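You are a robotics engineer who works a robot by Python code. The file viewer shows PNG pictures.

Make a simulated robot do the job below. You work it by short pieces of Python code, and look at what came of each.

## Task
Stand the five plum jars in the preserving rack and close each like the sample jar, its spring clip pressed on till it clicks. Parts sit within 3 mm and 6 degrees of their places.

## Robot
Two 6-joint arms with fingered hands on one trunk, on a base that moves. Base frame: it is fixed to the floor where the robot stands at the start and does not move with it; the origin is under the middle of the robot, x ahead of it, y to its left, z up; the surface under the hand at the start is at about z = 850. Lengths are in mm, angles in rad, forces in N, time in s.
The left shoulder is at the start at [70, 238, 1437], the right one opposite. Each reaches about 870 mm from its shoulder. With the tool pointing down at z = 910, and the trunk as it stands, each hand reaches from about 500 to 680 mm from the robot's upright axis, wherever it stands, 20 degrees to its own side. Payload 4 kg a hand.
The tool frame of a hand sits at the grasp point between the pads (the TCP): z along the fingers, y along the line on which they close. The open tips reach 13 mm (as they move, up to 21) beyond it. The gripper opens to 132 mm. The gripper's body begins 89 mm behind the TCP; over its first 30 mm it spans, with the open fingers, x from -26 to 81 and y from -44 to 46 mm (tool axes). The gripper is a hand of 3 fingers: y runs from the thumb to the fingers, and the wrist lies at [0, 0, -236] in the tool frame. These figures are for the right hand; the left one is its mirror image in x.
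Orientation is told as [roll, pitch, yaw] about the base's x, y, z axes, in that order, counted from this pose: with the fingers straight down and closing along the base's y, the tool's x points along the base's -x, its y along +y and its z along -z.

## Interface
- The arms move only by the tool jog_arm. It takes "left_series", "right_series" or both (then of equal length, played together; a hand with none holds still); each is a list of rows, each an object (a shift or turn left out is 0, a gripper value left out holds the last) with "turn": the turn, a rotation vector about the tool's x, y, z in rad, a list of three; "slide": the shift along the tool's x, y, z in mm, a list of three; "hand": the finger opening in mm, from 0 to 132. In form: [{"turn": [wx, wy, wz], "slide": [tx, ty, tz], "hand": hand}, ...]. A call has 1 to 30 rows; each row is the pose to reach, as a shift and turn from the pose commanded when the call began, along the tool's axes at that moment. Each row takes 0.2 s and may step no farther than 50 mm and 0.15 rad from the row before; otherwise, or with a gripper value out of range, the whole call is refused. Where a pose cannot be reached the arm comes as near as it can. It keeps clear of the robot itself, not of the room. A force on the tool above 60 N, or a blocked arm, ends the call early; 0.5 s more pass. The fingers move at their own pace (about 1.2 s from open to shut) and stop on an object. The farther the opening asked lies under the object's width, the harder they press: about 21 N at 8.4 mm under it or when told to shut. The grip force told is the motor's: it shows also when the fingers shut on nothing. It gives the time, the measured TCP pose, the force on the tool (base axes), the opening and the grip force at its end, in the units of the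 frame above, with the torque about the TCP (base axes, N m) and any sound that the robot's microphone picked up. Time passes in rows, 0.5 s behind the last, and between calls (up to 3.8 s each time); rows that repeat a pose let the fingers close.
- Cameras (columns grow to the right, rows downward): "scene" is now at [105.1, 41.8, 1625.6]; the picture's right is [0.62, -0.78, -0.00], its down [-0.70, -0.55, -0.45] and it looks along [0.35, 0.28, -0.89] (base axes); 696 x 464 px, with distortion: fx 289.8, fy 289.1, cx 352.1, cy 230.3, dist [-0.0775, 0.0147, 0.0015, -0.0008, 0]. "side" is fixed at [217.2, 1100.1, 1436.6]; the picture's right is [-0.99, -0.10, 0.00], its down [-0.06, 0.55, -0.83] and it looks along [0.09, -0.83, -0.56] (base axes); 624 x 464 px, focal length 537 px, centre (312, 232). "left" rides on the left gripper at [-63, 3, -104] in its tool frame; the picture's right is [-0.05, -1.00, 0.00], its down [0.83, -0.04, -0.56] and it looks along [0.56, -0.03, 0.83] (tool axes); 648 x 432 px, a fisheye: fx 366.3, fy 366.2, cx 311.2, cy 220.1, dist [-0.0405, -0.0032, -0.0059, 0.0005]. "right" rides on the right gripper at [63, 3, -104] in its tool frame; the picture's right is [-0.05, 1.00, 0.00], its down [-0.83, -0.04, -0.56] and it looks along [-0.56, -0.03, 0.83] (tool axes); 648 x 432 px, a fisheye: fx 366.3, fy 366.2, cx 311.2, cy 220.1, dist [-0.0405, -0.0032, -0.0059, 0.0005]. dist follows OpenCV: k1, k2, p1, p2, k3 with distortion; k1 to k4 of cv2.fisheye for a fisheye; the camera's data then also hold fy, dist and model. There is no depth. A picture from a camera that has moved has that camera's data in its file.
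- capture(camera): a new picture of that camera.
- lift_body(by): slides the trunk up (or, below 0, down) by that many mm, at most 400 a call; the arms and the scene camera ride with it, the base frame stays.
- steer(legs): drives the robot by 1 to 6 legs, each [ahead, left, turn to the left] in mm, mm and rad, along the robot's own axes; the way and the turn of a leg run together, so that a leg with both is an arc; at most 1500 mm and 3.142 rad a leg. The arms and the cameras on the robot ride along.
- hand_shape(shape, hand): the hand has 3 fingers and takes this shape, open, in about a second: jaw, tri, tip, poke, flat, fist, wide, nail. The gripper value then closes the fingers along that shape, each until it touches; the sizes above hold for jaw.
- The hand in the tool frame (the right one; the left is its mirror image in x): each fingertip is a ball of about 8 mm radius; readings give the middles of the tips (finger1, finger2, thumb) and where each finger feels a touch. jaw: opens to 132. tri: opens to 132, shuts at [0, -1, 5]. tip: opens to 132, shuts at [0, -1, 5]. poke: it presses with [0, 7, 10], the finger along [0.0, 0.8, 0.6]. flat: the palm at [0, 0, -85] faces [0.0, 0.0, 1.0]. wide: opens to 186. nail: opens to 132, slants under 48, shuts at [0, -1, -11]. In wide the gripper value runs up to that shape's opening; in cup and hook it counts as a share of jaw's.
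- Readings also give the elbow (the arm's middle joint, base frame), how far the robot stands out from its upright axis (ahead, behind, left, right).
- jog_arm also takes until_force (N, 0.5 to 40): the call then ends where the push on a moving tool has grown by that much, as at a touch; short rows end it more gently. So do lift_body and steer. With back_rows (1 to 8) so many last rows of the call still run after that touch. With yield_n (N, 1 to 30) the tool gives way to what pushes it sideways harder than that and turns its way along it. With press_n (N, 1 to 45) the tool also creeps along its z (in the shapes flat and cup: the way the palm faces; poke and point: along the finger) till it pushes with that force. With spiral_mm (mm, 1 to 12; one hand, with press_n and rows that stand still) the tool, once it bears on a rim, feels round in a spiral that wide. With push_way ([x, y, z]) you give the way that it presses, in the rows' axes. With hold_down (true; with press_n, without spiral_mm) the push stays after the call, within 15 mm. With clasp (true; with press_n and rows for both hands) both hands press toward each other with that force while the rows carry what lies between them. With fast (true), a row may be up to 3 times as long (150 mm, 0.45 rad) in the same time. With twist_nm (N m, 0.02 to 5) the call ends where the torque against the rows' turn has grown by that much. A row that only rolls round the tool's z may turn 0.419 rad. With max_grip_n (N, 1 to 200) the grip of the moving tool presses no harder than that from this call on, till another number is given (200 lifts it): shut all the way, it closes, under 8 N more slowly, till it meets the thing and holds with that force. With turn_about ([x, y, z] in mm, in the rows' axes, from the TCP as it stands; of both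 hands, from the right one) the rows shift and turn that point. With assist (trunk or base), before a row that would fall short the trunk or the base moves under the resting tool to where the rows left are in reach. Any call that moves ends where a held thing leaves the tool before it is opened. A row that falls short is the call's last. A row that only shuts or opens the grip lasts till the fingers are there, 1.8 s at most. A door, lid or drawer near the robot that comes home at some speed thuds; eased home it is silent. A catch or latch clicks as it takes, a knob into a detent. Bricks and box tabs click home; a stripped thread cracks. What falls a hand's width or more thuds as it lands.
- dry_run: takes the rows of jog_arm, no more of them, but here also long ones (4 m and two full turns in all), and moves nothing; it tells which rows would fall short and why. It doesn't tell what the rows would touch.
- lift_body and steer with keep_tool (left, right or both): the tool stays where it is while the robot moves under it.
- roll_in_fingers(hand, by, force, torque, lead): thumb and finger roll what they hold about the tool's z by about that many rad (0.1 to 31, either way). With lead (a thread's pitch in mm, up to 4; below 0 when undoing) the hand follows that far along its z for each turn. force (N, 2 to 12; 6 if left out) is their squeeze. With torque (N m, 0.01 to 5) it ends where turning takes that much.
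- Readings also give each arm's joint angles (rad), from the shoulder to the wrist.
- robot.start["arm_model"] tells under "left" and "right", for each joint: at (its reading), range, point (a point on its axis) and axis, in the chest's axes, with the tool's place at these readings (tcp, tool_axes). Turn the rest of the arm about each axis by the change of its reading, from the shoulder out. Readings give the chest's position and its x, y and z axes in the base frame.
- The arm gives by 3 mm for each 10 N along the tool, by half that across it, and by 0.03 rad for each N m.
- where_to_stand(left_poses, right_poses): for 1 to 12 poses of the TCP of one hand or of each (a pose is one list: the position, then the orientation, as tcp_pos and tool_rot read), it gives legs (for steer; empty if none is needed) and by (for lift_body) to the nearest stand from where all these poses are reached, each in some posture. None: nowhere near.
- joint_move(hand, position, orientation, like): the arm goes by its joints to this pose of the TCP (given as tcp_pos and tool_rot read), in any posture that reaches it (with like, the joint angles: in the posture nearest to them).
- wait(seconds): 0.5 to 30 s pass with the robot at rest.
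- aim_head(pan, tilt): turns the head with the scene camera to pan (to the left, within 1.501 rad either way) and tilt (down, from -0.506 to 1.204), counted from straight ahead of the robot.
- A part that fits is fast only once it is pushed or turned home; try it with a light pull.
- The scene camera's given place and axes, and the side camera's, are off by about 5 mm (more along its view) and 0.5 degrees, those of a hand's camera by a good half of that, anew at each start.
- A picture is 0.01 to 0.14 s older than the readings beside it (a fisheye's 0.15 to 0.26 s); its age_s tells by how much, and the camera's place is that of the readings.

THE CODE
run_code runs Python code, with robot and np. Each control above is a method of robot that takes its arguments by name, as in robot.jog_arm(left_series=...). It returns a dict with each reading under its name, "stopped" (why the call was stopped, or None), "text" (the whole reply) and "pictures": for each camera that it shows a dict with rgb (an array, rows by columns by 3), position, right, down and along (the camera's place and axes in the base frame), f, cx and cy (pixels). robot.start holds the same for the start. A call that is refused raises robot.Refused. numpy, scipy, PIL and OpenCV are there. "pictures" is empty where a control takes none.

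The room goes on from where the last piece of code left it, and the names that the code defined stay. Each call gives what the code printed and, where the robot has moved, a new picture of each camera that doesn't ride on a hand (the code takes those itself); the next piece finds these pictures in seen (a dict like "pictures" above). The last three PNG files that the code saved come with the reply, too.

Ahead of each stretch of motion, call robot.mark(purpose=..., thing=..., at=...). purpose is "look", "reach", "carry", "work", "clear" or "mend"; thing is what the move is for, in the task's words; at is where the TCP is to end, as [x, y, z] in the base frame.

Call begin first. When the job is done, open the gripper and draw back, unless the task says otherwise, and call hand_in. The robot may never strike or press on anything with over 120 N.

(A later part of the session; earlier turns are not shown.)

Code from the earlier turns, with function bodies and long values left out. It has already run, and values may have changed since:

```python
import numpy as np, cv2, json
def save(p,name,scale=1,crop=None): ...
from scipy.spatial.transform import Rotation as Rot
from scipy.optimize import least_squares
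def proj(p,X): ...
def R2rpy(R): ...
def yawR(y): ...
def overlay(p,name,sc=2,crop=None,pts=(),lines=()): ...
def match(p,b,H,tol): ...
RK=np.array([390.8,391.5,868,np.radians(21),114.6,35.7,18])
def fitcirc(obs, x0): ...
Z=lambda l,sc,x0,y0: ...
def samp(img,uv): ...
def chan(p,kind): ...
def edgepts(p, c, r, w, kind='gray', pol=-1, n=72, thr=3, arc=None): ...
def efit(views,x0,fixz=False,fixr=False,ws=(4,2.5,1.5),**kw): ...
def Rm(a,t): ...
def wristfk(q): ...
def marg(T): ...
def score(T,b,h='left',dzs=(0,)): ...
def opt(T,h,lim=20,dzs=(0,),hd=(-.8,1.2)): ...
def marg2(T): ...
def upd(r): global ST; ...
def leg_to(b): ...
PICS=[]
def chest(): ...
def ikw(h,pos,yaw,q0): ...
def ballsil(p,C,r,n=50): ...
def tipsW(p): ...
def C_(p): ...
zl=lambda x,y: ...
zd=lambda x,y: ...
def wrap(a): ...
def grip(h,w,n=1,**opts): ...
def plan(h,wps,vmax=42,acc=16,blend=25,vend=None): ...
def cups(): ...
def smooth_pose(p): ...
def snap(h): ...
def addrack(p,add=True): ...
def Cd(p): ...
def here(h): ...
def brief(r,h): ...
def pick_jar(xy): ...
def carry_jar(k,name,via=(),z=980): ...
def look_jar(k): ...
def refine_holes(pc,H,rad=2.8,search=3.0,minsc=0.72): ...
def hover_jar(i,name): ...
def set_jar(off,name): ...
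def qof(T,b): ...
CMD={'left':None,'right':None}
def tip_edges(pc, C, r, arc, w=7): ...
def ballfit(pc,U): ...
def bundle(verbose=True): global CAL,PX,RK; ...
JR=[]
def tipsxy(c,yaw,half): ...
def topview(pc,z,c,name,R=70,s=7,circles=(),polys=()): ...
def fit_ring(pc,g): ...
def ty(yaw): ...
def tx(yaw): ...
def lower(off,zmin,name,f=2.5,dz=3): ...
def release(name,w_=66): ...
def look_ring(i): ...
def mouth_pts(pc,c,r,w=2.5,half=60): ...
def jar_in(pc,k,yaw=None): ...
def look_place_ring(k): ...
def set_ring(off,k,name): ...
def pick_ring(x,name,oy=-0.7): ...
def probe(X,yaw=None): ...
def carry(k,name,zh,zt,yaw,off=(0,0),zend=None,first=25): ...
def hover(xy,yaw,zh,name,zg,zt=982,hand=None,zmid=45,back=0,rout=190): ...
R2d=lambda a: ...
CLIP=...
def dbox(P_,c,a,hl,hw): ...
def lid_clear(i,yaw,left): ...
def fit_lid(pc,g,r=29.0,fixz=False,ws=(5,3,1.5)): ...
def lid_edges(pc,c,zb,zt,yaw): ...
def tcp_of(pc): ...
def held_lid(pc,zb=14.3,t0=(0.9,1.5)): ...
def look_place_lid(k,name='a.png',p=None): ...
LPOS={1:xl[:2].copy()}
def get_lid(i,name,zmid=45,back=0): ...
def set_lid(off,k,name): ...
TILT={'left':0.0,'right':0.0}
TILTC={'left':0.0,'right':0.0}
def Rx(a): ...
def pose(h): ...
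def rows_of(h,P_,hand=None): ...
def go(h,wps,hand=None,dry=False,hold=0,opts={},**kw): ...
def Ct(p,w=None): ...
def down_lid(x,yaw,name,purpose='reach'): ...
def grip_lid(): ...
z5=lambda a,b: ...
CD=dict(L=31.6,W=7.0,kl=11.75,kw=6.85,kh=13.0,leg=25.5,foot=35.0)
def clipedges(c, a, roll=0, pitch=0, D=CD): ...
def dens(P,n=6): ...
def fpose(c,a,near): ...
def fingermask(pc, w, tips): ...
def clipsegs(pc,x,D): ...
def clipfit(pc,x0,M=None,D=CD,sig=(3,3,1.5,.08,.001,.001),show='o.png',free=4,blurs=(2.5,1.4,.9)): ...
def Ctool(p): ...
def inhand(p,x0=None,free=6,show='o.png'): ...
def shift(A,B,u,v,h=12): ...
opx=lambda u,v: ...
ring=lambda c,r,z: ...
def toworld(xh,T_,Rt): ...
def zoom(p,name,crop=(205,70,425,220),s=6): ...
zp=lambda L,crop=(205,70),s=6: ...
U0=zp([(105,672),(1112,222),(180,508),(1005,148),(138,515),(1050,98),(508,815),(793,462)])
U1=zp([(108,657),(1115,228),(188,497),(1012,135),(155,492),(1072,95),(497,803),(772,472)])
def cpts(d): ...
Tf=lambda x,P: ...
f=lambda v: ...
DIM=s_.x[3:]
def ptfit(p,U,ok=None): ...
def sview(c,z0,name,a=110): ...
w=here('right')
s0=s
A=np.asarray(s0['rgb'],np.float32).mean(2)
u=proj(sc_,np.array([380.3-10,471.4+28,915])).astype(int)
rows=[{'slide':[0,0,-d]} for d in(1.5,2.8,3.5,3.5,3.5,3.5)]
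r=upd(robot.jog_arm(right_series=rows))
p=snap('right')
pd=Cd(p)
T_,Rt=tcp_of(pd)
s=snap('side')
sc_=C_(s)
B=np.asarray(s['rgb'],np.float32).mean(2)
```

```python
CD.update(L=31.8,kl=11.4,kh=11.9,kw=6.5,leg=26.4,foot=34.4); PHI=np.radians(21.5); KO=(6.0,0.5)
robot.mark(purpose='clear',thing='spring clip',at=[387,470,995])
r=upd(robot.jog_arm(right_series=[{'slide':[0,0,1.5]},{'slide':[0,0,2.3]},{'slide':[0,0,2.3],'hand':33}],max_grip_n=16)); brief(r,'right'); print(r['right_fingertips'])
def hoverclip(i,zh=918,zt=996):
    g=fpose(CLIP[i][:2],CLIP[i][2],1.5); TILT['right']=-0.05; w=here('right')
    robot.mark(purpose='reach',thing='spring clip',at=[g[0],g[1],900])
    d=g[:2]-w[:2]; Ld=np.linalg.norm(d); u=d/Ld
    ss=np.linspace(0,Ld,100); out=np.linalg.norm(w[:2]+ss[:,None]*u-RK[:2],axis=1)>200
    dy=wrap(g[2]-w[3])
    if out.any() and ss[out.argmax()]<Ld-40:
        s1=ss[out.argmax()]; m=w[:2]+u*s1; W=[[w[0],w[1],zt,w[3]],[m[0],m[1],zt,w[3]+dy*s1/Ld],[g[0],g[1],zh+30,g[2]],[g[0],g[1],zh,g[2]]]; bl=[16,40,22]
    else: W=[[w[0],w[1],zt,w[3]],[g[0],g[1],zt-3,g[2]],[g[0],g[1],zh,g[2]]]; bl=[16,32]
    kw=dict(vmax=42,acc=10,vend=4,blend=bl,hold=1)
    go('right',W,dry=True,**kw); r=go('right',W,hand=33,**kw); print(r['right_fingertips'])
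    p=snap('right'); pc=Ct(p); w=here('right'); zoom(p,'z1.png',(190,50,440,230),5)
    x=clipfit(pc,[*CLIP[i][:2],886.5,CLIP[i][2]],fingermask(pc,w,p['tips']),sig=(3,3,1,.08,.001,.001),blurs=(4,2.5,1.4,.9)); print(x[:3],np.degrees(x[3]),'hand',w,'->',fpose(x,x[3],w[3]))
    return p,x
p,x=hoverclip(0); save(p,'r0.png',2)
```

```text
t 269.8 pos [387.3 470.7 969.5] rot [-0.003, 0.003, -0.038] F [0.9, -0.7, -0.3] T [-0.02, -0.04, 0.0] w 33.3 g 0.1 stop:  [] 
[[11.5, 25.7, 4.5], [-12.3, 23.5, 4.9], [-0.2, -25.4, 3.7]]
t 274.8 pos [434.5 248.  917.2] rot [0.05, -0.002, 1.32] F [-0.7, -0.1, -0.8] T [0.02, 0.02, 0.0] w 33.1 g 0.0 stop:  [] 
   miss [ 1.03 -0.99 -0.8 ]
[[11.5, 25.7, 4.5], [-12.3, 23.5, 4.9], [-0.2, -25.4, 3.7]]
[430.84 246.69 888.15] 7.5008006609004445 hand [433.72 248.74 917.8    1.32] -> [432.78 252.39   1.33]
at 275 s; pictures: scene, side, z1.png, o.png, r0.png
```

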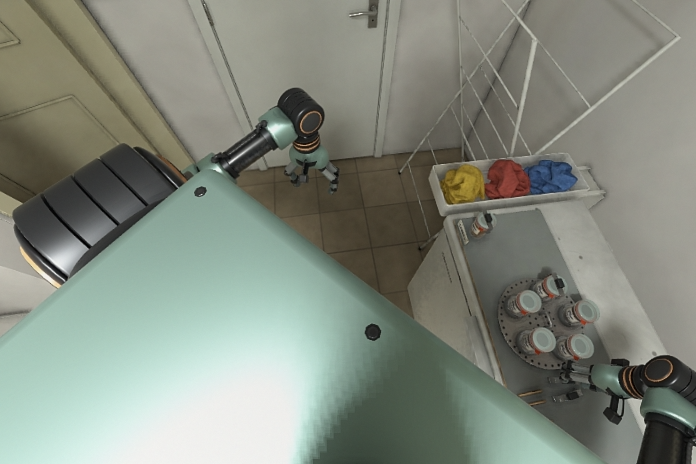

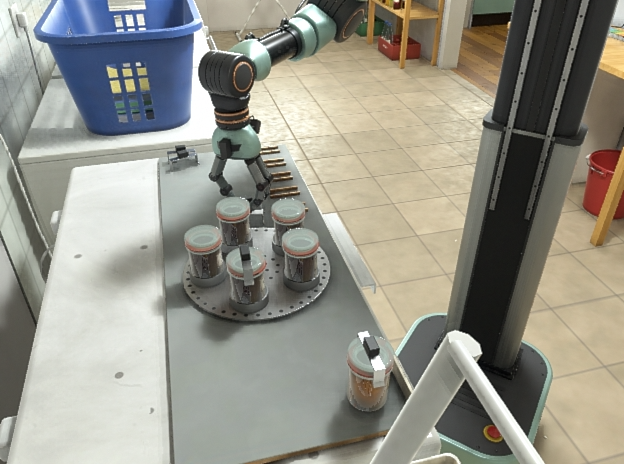

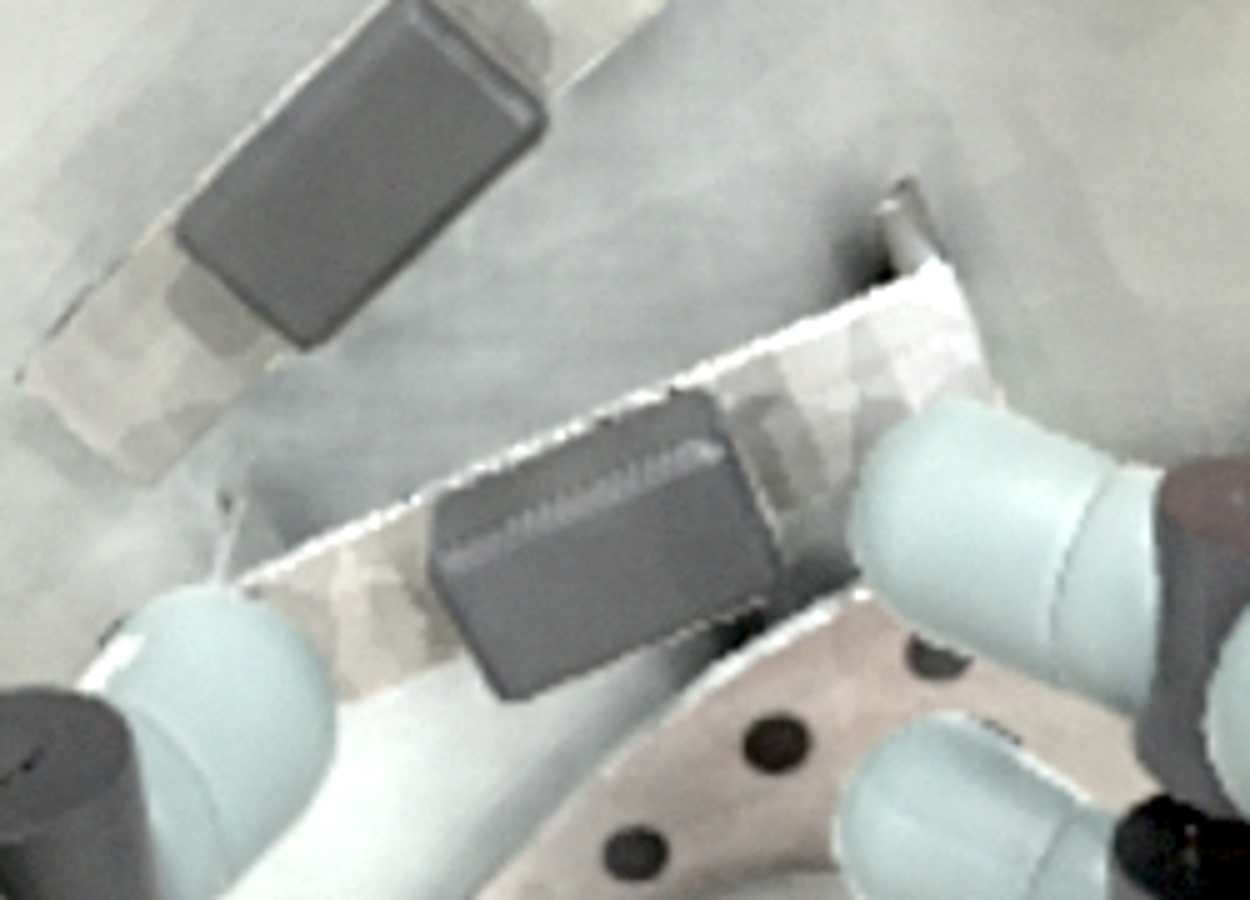

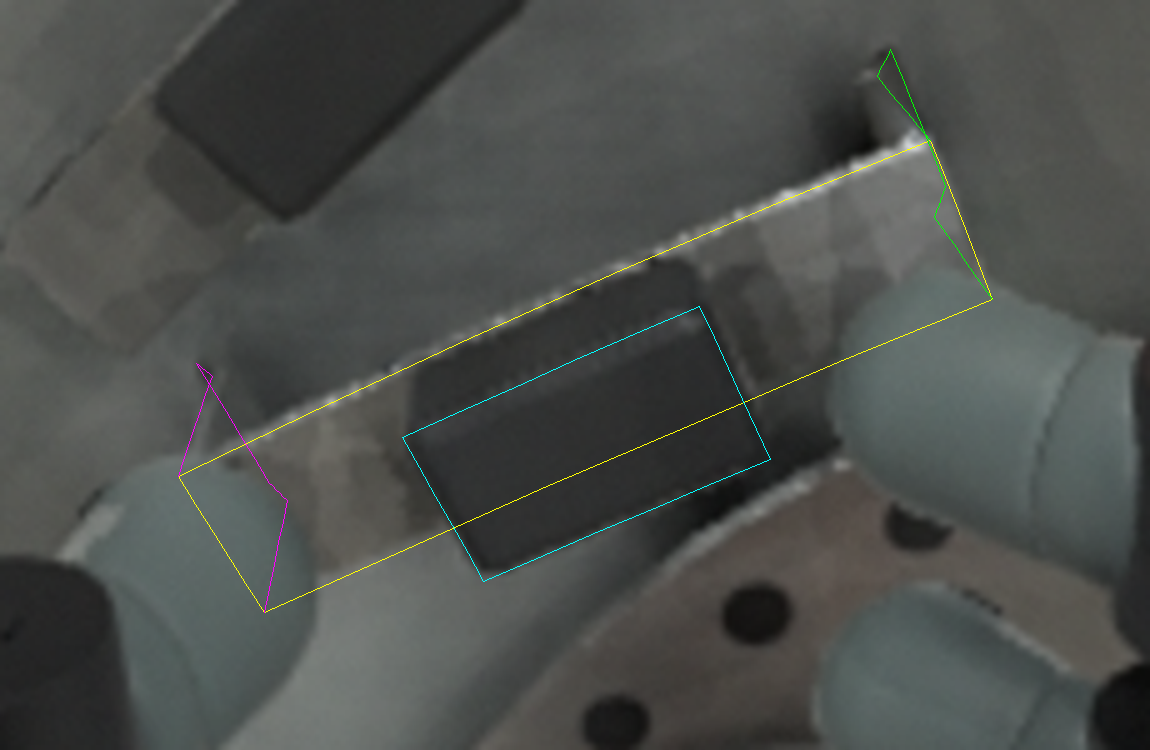

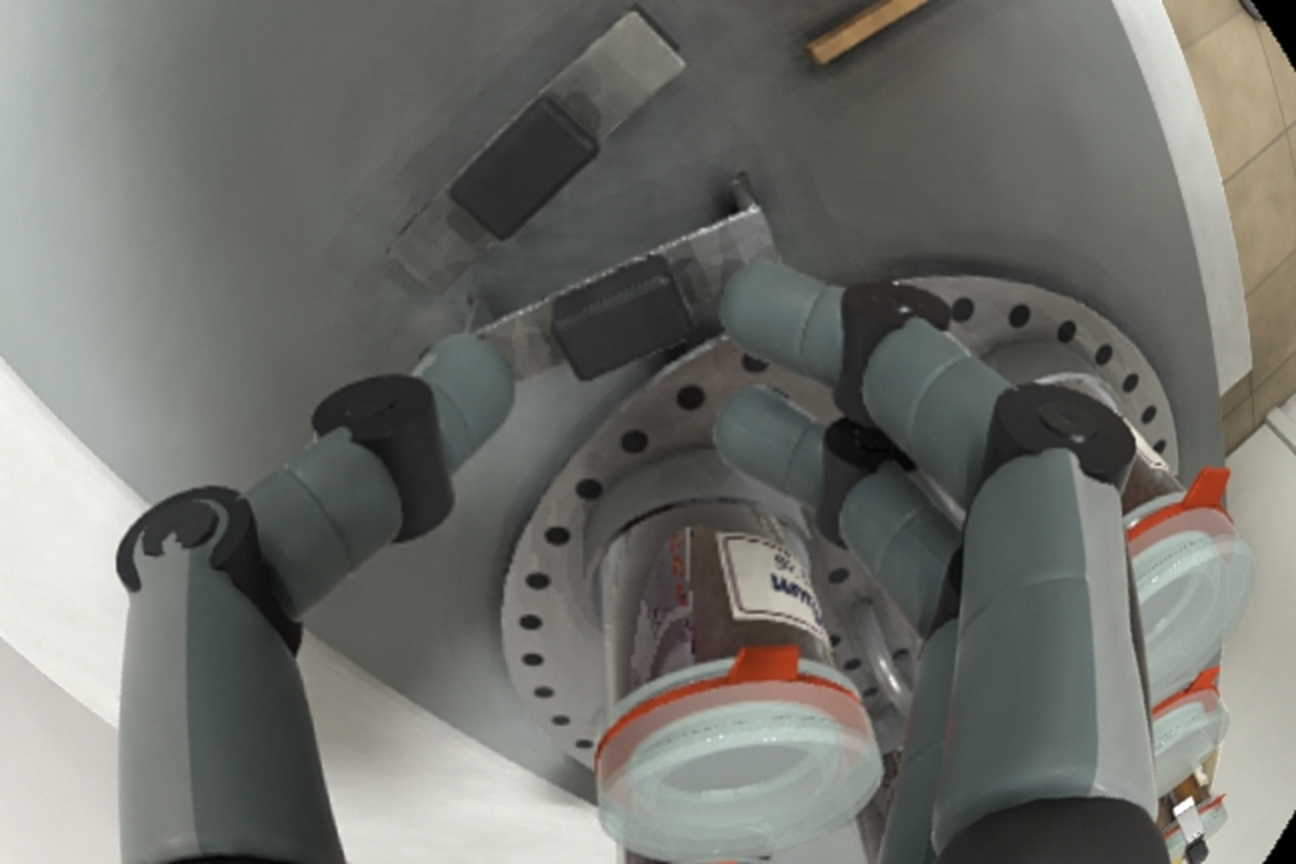

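```python
pc=Ct(p); w=here('right')
x1=clipfit(pc,[*CLIP[1][:2]+[-.5,3],888,CLIP[1][2]],None,sig=(3,3,.5,.08,.001,.001),blurs=(4,2.5,1.4,.9),show='o2.png'); print('clip1',x1[:3],np.degrees(x1[3]))
def takeclip(x,adj=(0,0)):
    w=here('right'); g=fpose(x,x[3],w[3]); g[:2]+=adj
    robot.mark(purpose='reach',thing='spring clip',at=[g[0],g[1],x[2]+14])
    r=go('right',[[g[0],g[1],w[2]-6,g[2]],[g[0],g[1],x[2]+9.5,g[2]]],vmax=4,acc=3,vend=.6,blend=3,opts=dict(until_force=2.5))
    if not r['stopped']: raise RuntimeError('no touch')
    rows=[{'slide':[0,0,.5],'hand':33},{'slide':[0,0,1.0],'hand':12}]
    r=upd(robot.jog_arm(right_series=rows,press_n=3,max_grip_n=12)); brief(r,'right'); CMD['right']=None; print(r['right_fingertips'])
    p=snap('right'); zoom(p,'z1.png'); xh=inhand(p,free=4); return p,xh
p,xh=takeclip(x,(0,.3))
```

```text
clip1 [437.36 213.81 888.31] 25.966691543693216
t 276.9 pos [431.9 251.3 901.4] rot [0.048, -0.002, 1.326] F [0.4, -0.6, 0.3] T [0.01, -0.02, -0.01] w 33.6 g 0.1 stop: stopped in row 8 (right hand): the force on the tool changed by as much as  [] [None, None, [1.7, -28.4, 13.9]]
t 278.4 pos [431.6 251.  901.5] rot [0.047, -0.004, 1.326] F [1.8, -0.2, 4.0] T [-0.06, -0.01, 0.0] w 18.8 g 11.9 stop:  [] [[8.1, 14.6, 5.0], None, [1.9, -10.1, 4.4]]
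[[12.0, 19.1, 4.1], [-12.2, 8.4, 2.1], [-0.4, -15.2, 1.7]]
in hand: tx,ty 7.39 1.76 z -11.27 phi,roll,pitch [22.53  0.    0.  ]
at 278 s; pictures: scene, side, o2.png, z1.png, o.png
```

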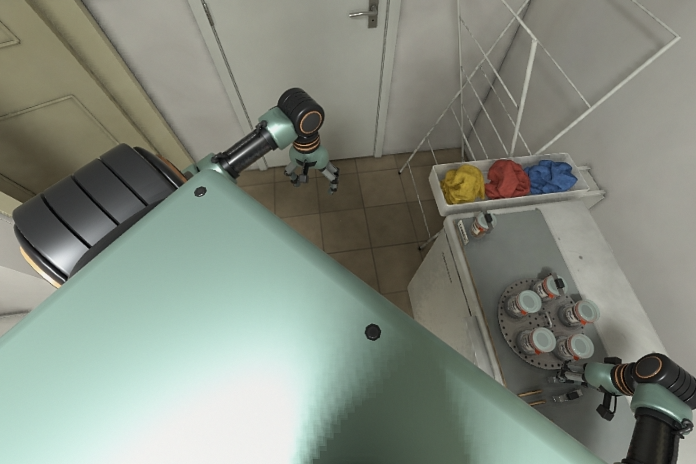

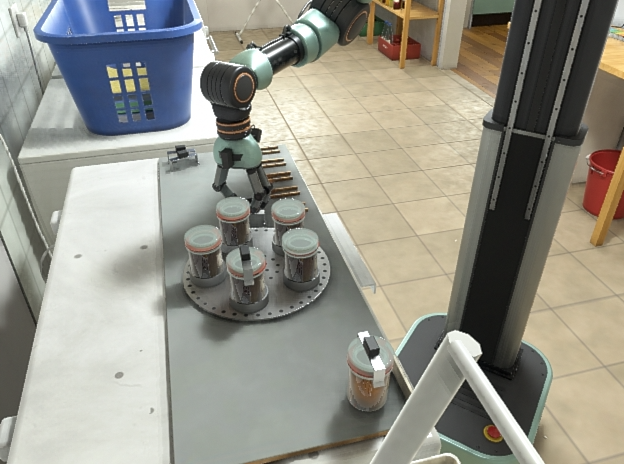

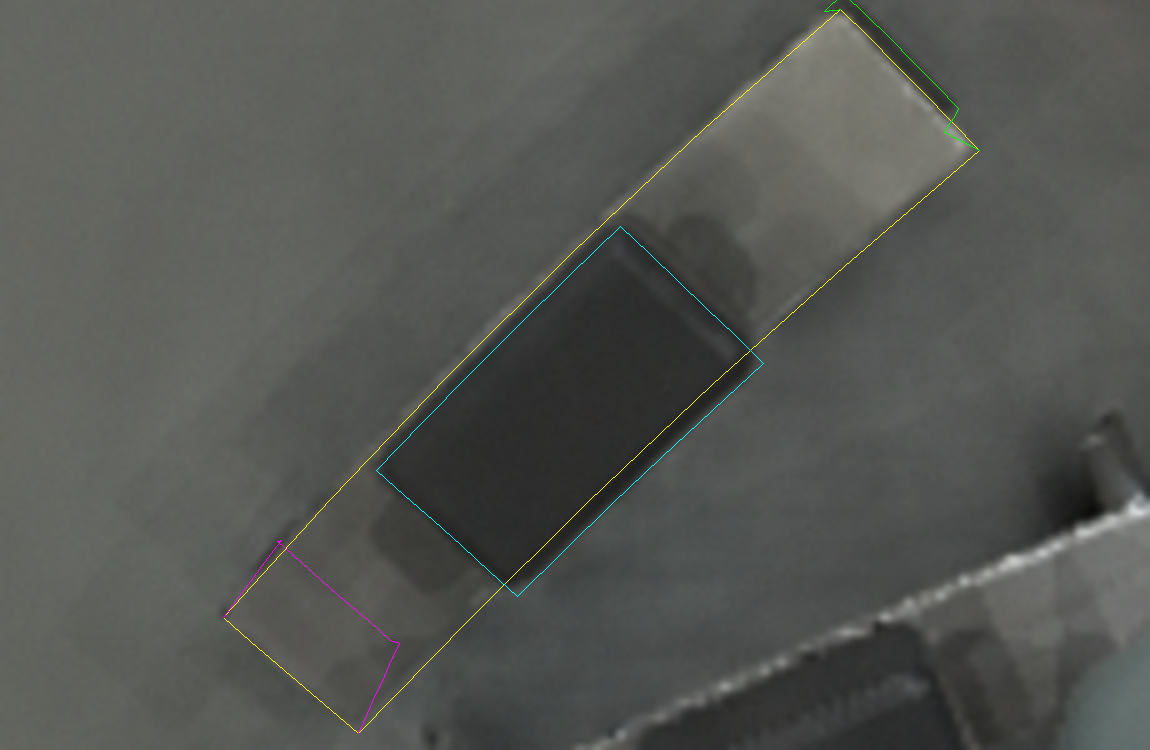

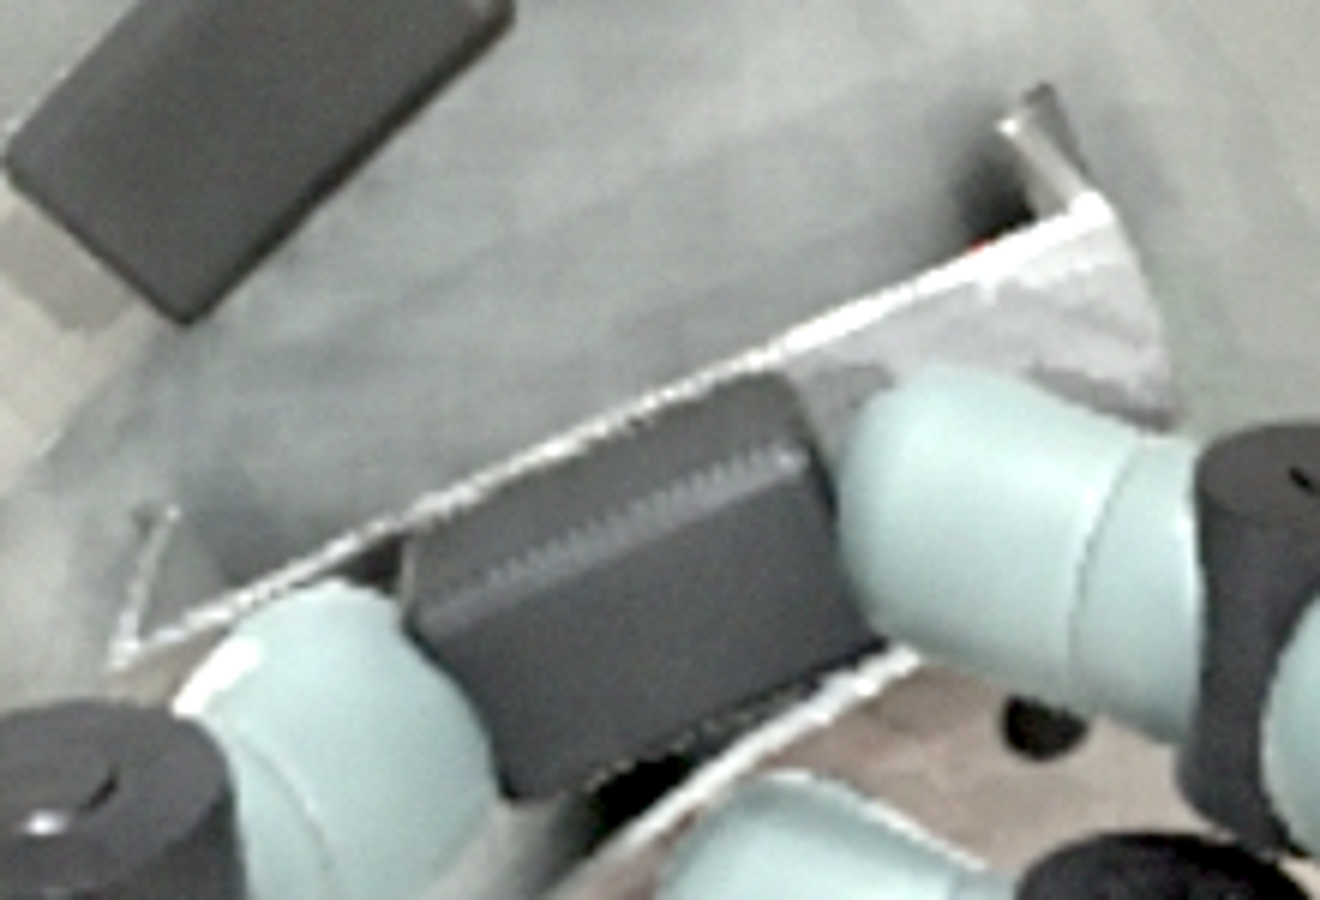

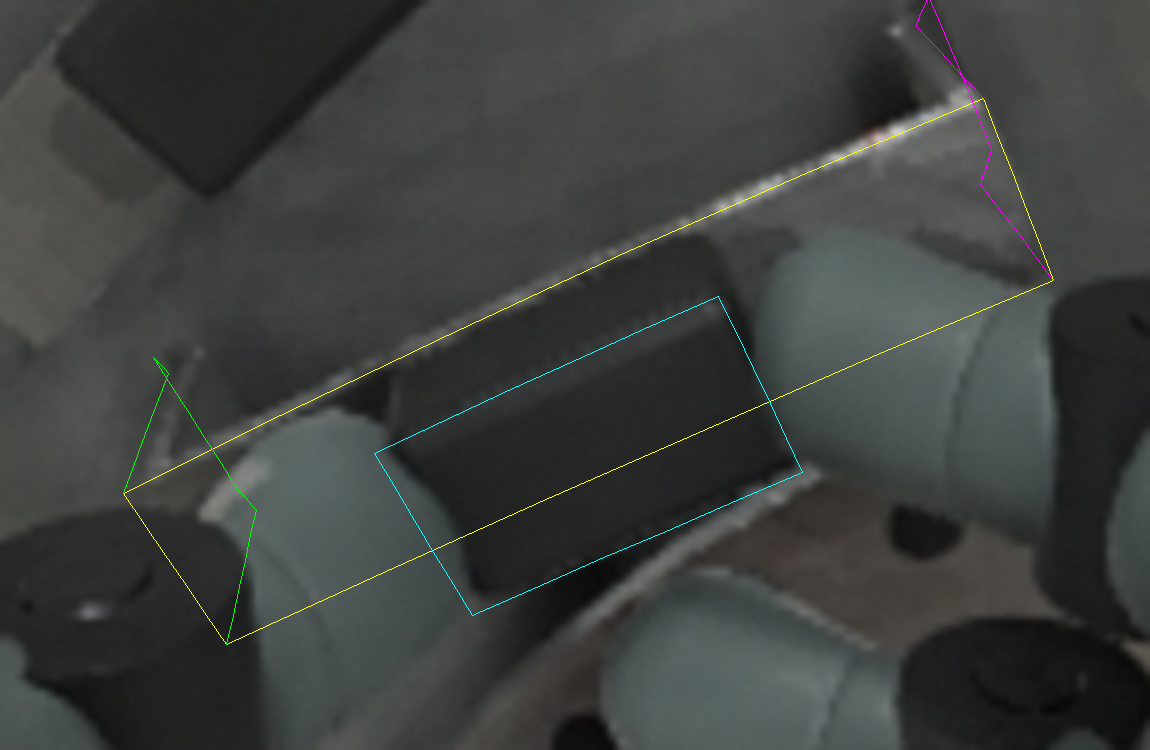

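```python
CLIP[1]=np.array([437.3,213.8,x1[3]])
U=zp([(108,665),(1108,205),(175,510),(1003,125),(138,515),(1048,88),(520,802),(793,458)])
def ptfit(p,U,ok=None,sz=1.,sa=.08):
    pc=Ctool(p); ok=list(range(8)) if ok is None else ok; x0=np.r_[-6,2,-14.3,np.pi/2+PHI,0,0]
    s=least_squares(lambda x:np.r_[(proj(pc,Tf(x,cpts(DIM)[ok]))-U).ravel()/.8,(x[2]+14.5)/sz,x[4:]/sa],x0); x=s.x
    k=Tf(x,np.array([[0,0,-DIM[2]]]))[0]
    print('band tx,ty',np.round([x[:2]@tx(0),x[:2]@ty(0)],2),'z',round(x[2],1),'phi,roll,pitch',np.degrees([x[3]-np.pi/2,x[4],x[5]]),'knee',np.round([k[:2]@tx(0),k[:2]@ty(0)],2),'res',np.abs(s.fun[:2*len(ok)]).max())
    Rc=Rot.from_euler('xyz',[x[4],x[5],x[3]]).as_matrix(); print('   tips in clip frame',np.round(((p['tips']@(yawR(0)@Rx(TILTC['right'])).T-x[:3])@Rc)[[0,2]],1).tolist())
    return x
xh=ptfit(p,U,sz=3)
addrack(p,False); print(tcp_of(Cd(p))[0])
t_=TILTC['right']; TILTC['right']=-0.037; ptfit(PICS[102],U0,sz=3); TILTC['right']=-0.06; ptfit(PICS[106],U1,sz=3); TILTC['right']=t_
```

```text
band tx,ty [6.4  2.49] z -14.6 phi,roll,pitch [22.63  0.38  0.  ] knee [6.53 2.43] res 1.595114123061947
   tips in clip frame [[17.7, -1.2, 11.4], [-18.8, 0.6, 12.1]]
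holes 14 pose fix [-0.75 -0.76  0.78] [-0.02 -0.05  0.03]
[432.33 250.42 899.96]
band tx,ty [5.89 2.11] z -14.4 phi,roll,pitch [21.92  0.2   0.36] knee [5.91 1.96] res 1.0294863959821754
   tips in clip frame [[17.5, -1.0, 10.4], [-17.9, 1.0, 11.1]]
band tx,ty [5.95 2.15] z -14.7 phi,roll,pitch [22.13  0.12 -3.78] knee [6.53 3.45] res 1.4912208557398898
   tips in clip frame [[17.8, 0.2, 9.2], [-17.8, 1.3, 10.5]]
at 278 s; pictures: none, as the robot has not moved
```

```python
w=here('right'); robot.mark(purpose='carry',thing='spring clip',at=[w[0],w[1],907])
r=upd(robot.jog_arm(right_series=[{'slide':[0,0,-d]} for d in(2.5,5.5,7,7)])); brief(r,'right'); print(r['right_fingertips'])
pa=snap('right'); r=upd(robot.wait(seconds=1.0)); brief(r,'right'); print(r['right_fingertips']); pb=snap('right'); zoom(pb,'z1.png')
A=np.asarray(pa['rgb'],np.float32).mean(2); B=np.asarray(pb['rgb'],np.float32).mean(2)
for u,v in[(385,108),(228,172),(295,200),(335,140)]: print(u,v,shift(A,B,u,v))
```

```text
t 279.3 pos [431.7 252.3 905.7] rot [0.048, -0.002, 1.326] F [0.3, -0.5, 0.6] T [-0.02, -0.03, 0.02] w 17.3 g 11.9 stop:  [] [[8.3, 14.4, 5.3], None, [2.6, -9.4, 4.4]]
[[11.4, 19.4, 5.4], [-11.9, 8.4, 2.3], [-0.2, -14.8, 3.2]]
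t 280.3 pos [432.  252.4 905.7] rot [0.048, -0.002, 1.326] F [-0.6, -1.3, -1.4] T [0.05, -0.02, 0.04] w 17.3 g 11.9 stop:  [] [[9.2, 13.5, 5.0], None, [1.7, -8.6, 3.8]]
[[11.4, 19.4, 5.4], [-11.9, 8.4, 2.3], [-0.2, -14.8, 3.2]]
385 108 [-0.54  0.17  0.96]
228 172 [-0.24 -0.26  0.88]
295 200 [-2.17 -3.25  0.93]
335 140 [-0.73 -0.04  0.96]
at 280 s; pictures: scene, side, z1.png
```

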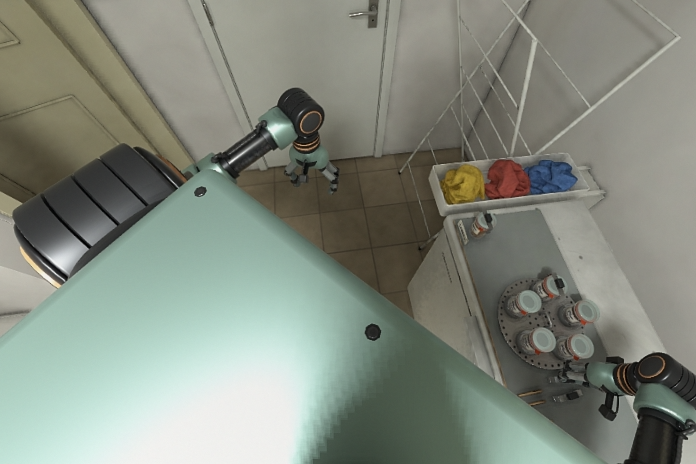

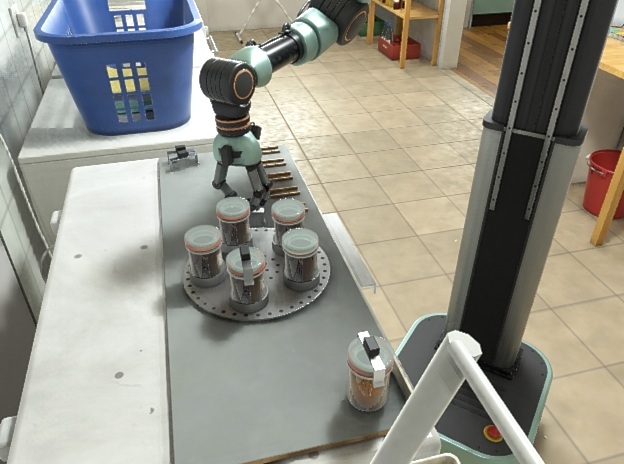

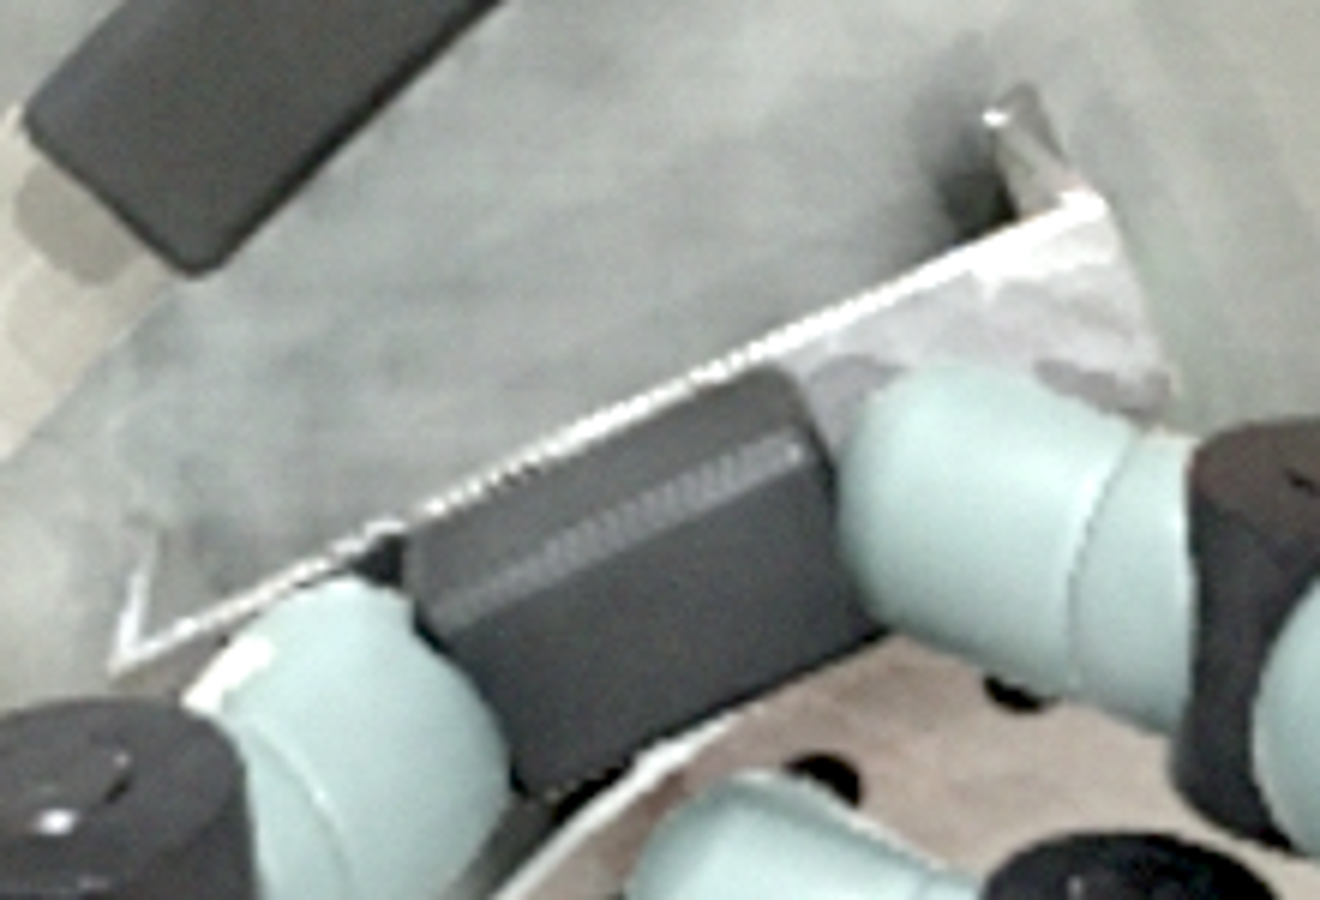

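```python
r=upd(robot.wait(seconds=0.8)); pa=pb; pb=snap('right')
A=np.asarray(pa['rgb'],np.float32).mean(2); B=np.asarray(pb['rgb'],np.float32).mean(2)
sh=[shift(A,B,u,v) for u,v in[(385,108),(228,172),(335,140)]]; print(sh)
def carryclip(k,off=(6.2,1.8),phi=22.5,zt=1012,zh=996,tilt=-0.03):
    w=here('right'); yaw=np.radians(20-phi); c=JR[k][:2]-off[0]*tx(yaw)-off[1]*ty(yaw); TILT['right']=tilt
    robot.mark(purpose='carry',thing='spring clip',at=[c[0],c[1],968])
    d=c-w[:2]; Ld=np.linalg.norm(d); u=d/Ld; dy=wrap(yaw-w[3])
    ss=np.linspace(0,Ld,100); s1=ss[np.argmax(np.linalg.norm(w[:2]+ss[:,None]*u-RK[:2],axis=1)<200)]
    if s1<30: W=[[w[0],w[1],zt,w[3]],[c[0],c[1],zt,yaw],[c[0],c[1],zh,yaw]]; bl=[26,12]
    else:
        m=w[:2]+u*s1; W=[[w[0],w[1],w[2]+62,w[3]],[m[0],m[1],zt,w[3]+dy*max(s1/Ld,.25)],[c[0],c[1],zt,yaw],[c[0],c[1],zh,yaw]]; bl=[20,40,12]
    kw=dict(vmax=38,acc=9,vend=5,blend=bl,hold=1)
    go('right',W,dry=True,**kw); r=go('right',W,**kw); print(r['right_fingertips'])
    p=snap('right'); zoom(p,'z1.png'); addrack(p,False); return p
if max(np.abs(s_[:2]).max() for s_ in sh)<0.35:
    p=carryclip(0); save(p,'r0.png',2)
```

```text
[array([ 0.34, -0.06,  0.96]), array([-0.19, -0.14,  0.93]), array([-0.1 , -0.12,  0.97])]
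t 285.6 pos [469.1 413.4 994.7] rot [0.028, -0.006, -0.04] F [0.7, 0.2, -0.8] T [-0.04, -0.02, 0.0] w 15.8 g 9.2 stop:  [] [[8.3, 13.1, 5.2], None, [3.4, -10.0, 4.8]]
   miss [ 1.46 -2.54 -1.3 ]
[[12.4, 18.0, 5.4], [-11.6, 8.8, 2.6], [0.3, -16.5, 4.1]]
holes 11 pose fix [ 1.04 -0.71 -0.17] [ 0.06 -0.09 -0.01]
at 286 s; pictures: scene, side, z1.png, r0.png
```

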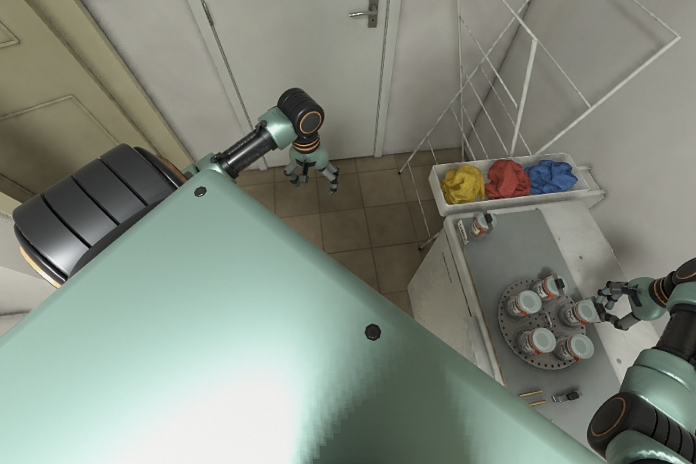

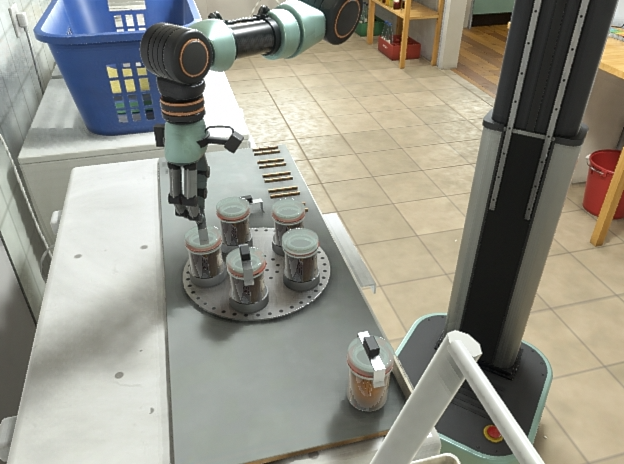

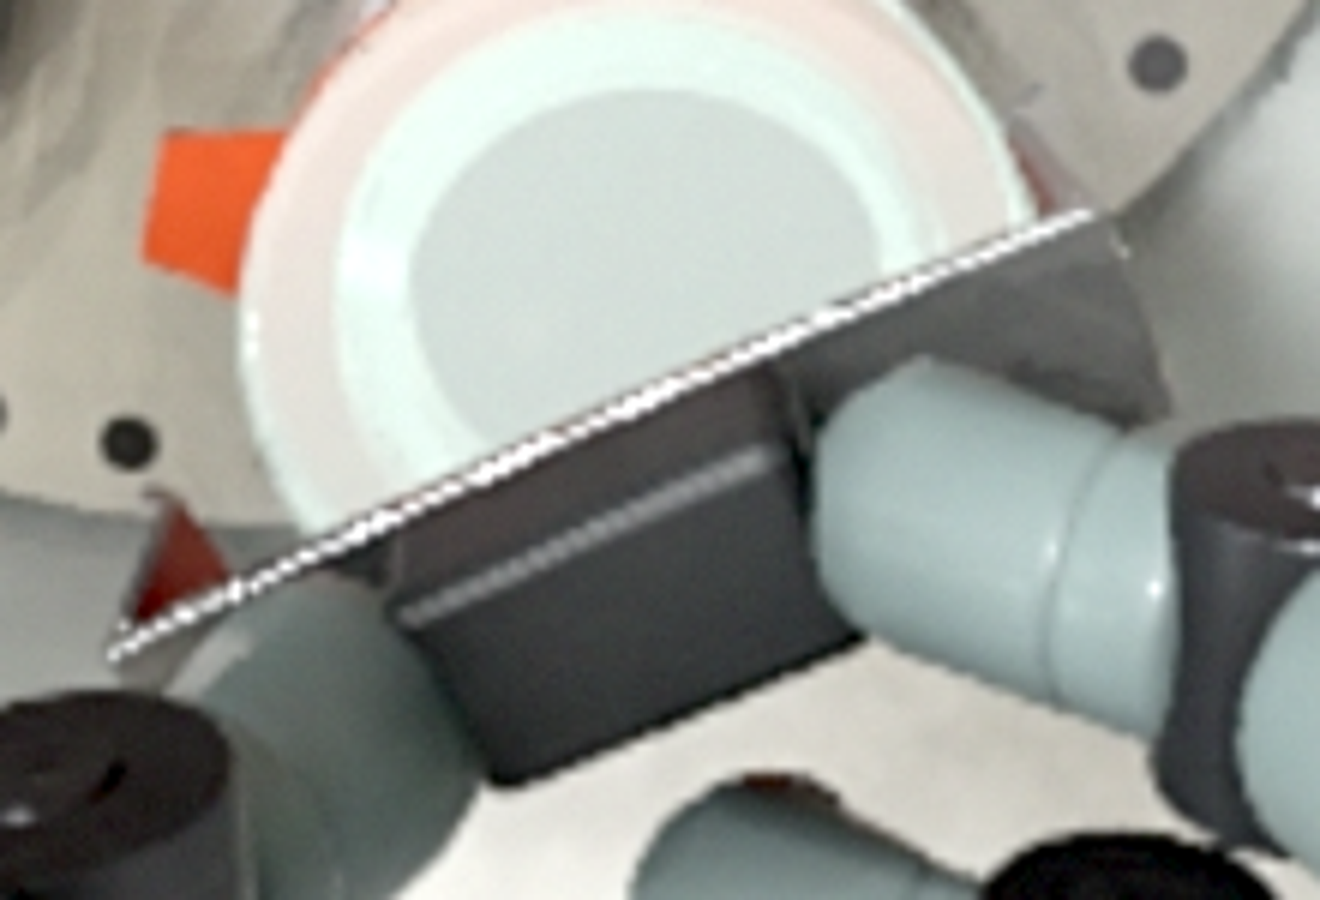

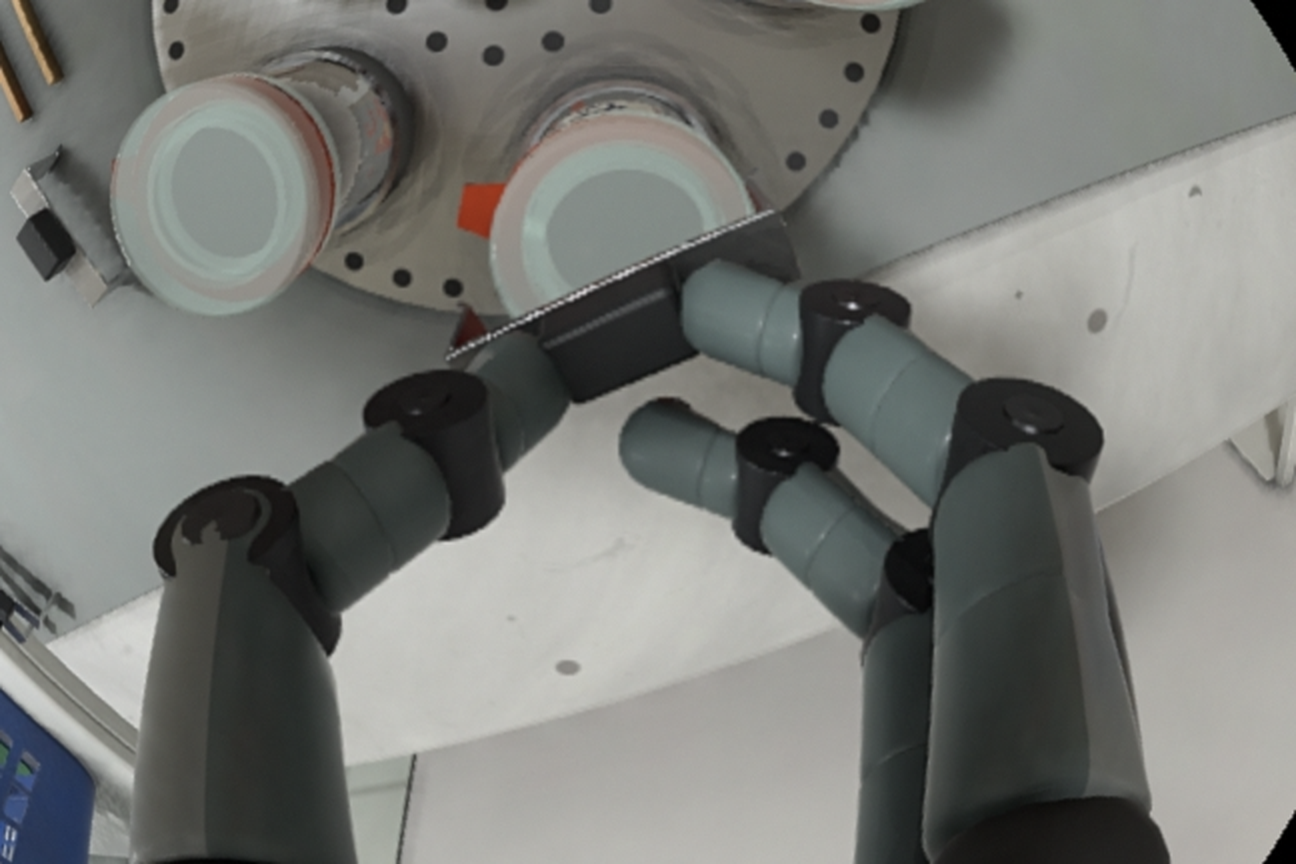

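```python
def aim(p,k,picks,ok=None):
    pd=Cd(p); T_,Rt=tcp_of(pd); print('tcp by rack',T_,R2rpy(Rt),'cmd',here('right'))
    xh=ptfit(p,zp(picks),ok); xw=toworld(xh,T_,Rt); kn=Tf(xw,np.array([[0,0,-DIM[2]]]))[0]
    e=efit([pd],[*LPOS[k],944,17.7],fixz=True,ws=(2,1.2),pol=1,thr=1,arc=(130,270),n=50)
    print('band',xw[:3],np.degrees(xw[3:]),'knees',kn,'lid',e,efit.q,'LPOS',LPOS[k],'jar',JR[k][:2])
    # lean that levels the clip along its length, and the shift that follows
    dt=-xw[5]/np.cos(xh[3]-np.pi/2); w=here('right')
    b=xw[:2]-dt*14.6*ty(w[3]); kk=kn[:2]-dt*36*ty(w[3]); c=(b+kk)/2; tgt=(e[:2]+LPOS[k]+JR[k][:2])/3
    print('dtilt',round(dt,3),'shift',tgt-c,'dyaw',round(110-np.degrees(xw[3]),1)); return dt,tgt-c,np.radians(110)-xw[3]
dt,sh,dy=aim(p,0,[(107,657),(1105,208),(183,495),(1003,122),(145,492),(1055,85),(502,792),(770,455)])
```

```text
tcp by rack [468.37 414.32 995.35] [ 0.03 -0.   -0.04] cmd [468.   415.3  995.67  -0.04]
band tx,ty [6.48 1.62] z -15.2 phi,roll,pitch [22.64  0.79 -1.09] knee [6.92 1.89] res 1.469928999190273
   tips in clip frame [[17.7, -0.8, 10.1], [-18.8, 1.4, 11.0]]
band [462.03 416.15 980.08] [110.34   0.62  -0.83] knees [461.7  416.36 958.56] lid [461.81 418.32 944.    17.75] (46, 50) LPOS [461.18 418.66] jar [461.52 418.01]
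dtilt 0.016 shift [-0.35  2.47] dyaw -0.3
at 286 s; pictures: none, as the robot has not moved
```

```python
def pressclip(k,dt,sh,dy,f=13):
    w=here('right'); TILT['right']=TILTC['right']+dt; c=w[:2]+np.array(sh)
    robot.mark(purpose='work',thing='spring clip',at=[c[0],c[1],968])
    r=go('right',[[c[0],c[1],w[2]-3,w[3]+dy],[c[0],c[1],957,w[3]+dy]],vmax=3.6,acc=2,vend=1.5,blend=1.5,opts=dict(until_force=f)); print(r['right_fingertips'])
    p=snap('right'); zoom(p,'z1.png'); addrack(p,False); print('tcp by rack',tcp_of(Cd(p))[0])
    global sc_
    s=snap('side'); sc_=C_(s); E=clipedges([*JR[k][:2],952.6],np.radians(110)); u=proj(sc_,np.array([*JR[k][:2],940]))
    overlay(sc_,'b.png',14,(u[0]-30,u[1]-30,u[0]+30,u[1]+30),lines=[proj(sc_,dens(E[3])),proj(sc_,ring(JR[k],29.5,932.6))]); return p,r
p,r=pressclip(0,dt,(0,1.7),0)
```

```text
t 288.5 pos [466.7 417.8 968.4] rot [0.016, -0.002, -0.043] F [-0.4, -0.9, 2.5] T [0.02, 0.02, 0.01] w 17.1 g 9.6 stop: stopped in row 12 (right hand): the force on the tool changed by as much as ['heard: snap'] [[9.2, 13.7, 5.7], None, [1.4, -10.3, 3.9]]
[[12.4, 18.0, 5.4], [-11.9, 8.8, 2.0], [0.6, -15.9, 2.9]]
holes 12 pose fix [ 1.09 -0.01  1.  ] [ 0.02 -0.14 -0.06]
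tcp by rack [468.27 417.86 967.37]
at 289 s; pictures: scene, side, z1.png, b.png
```

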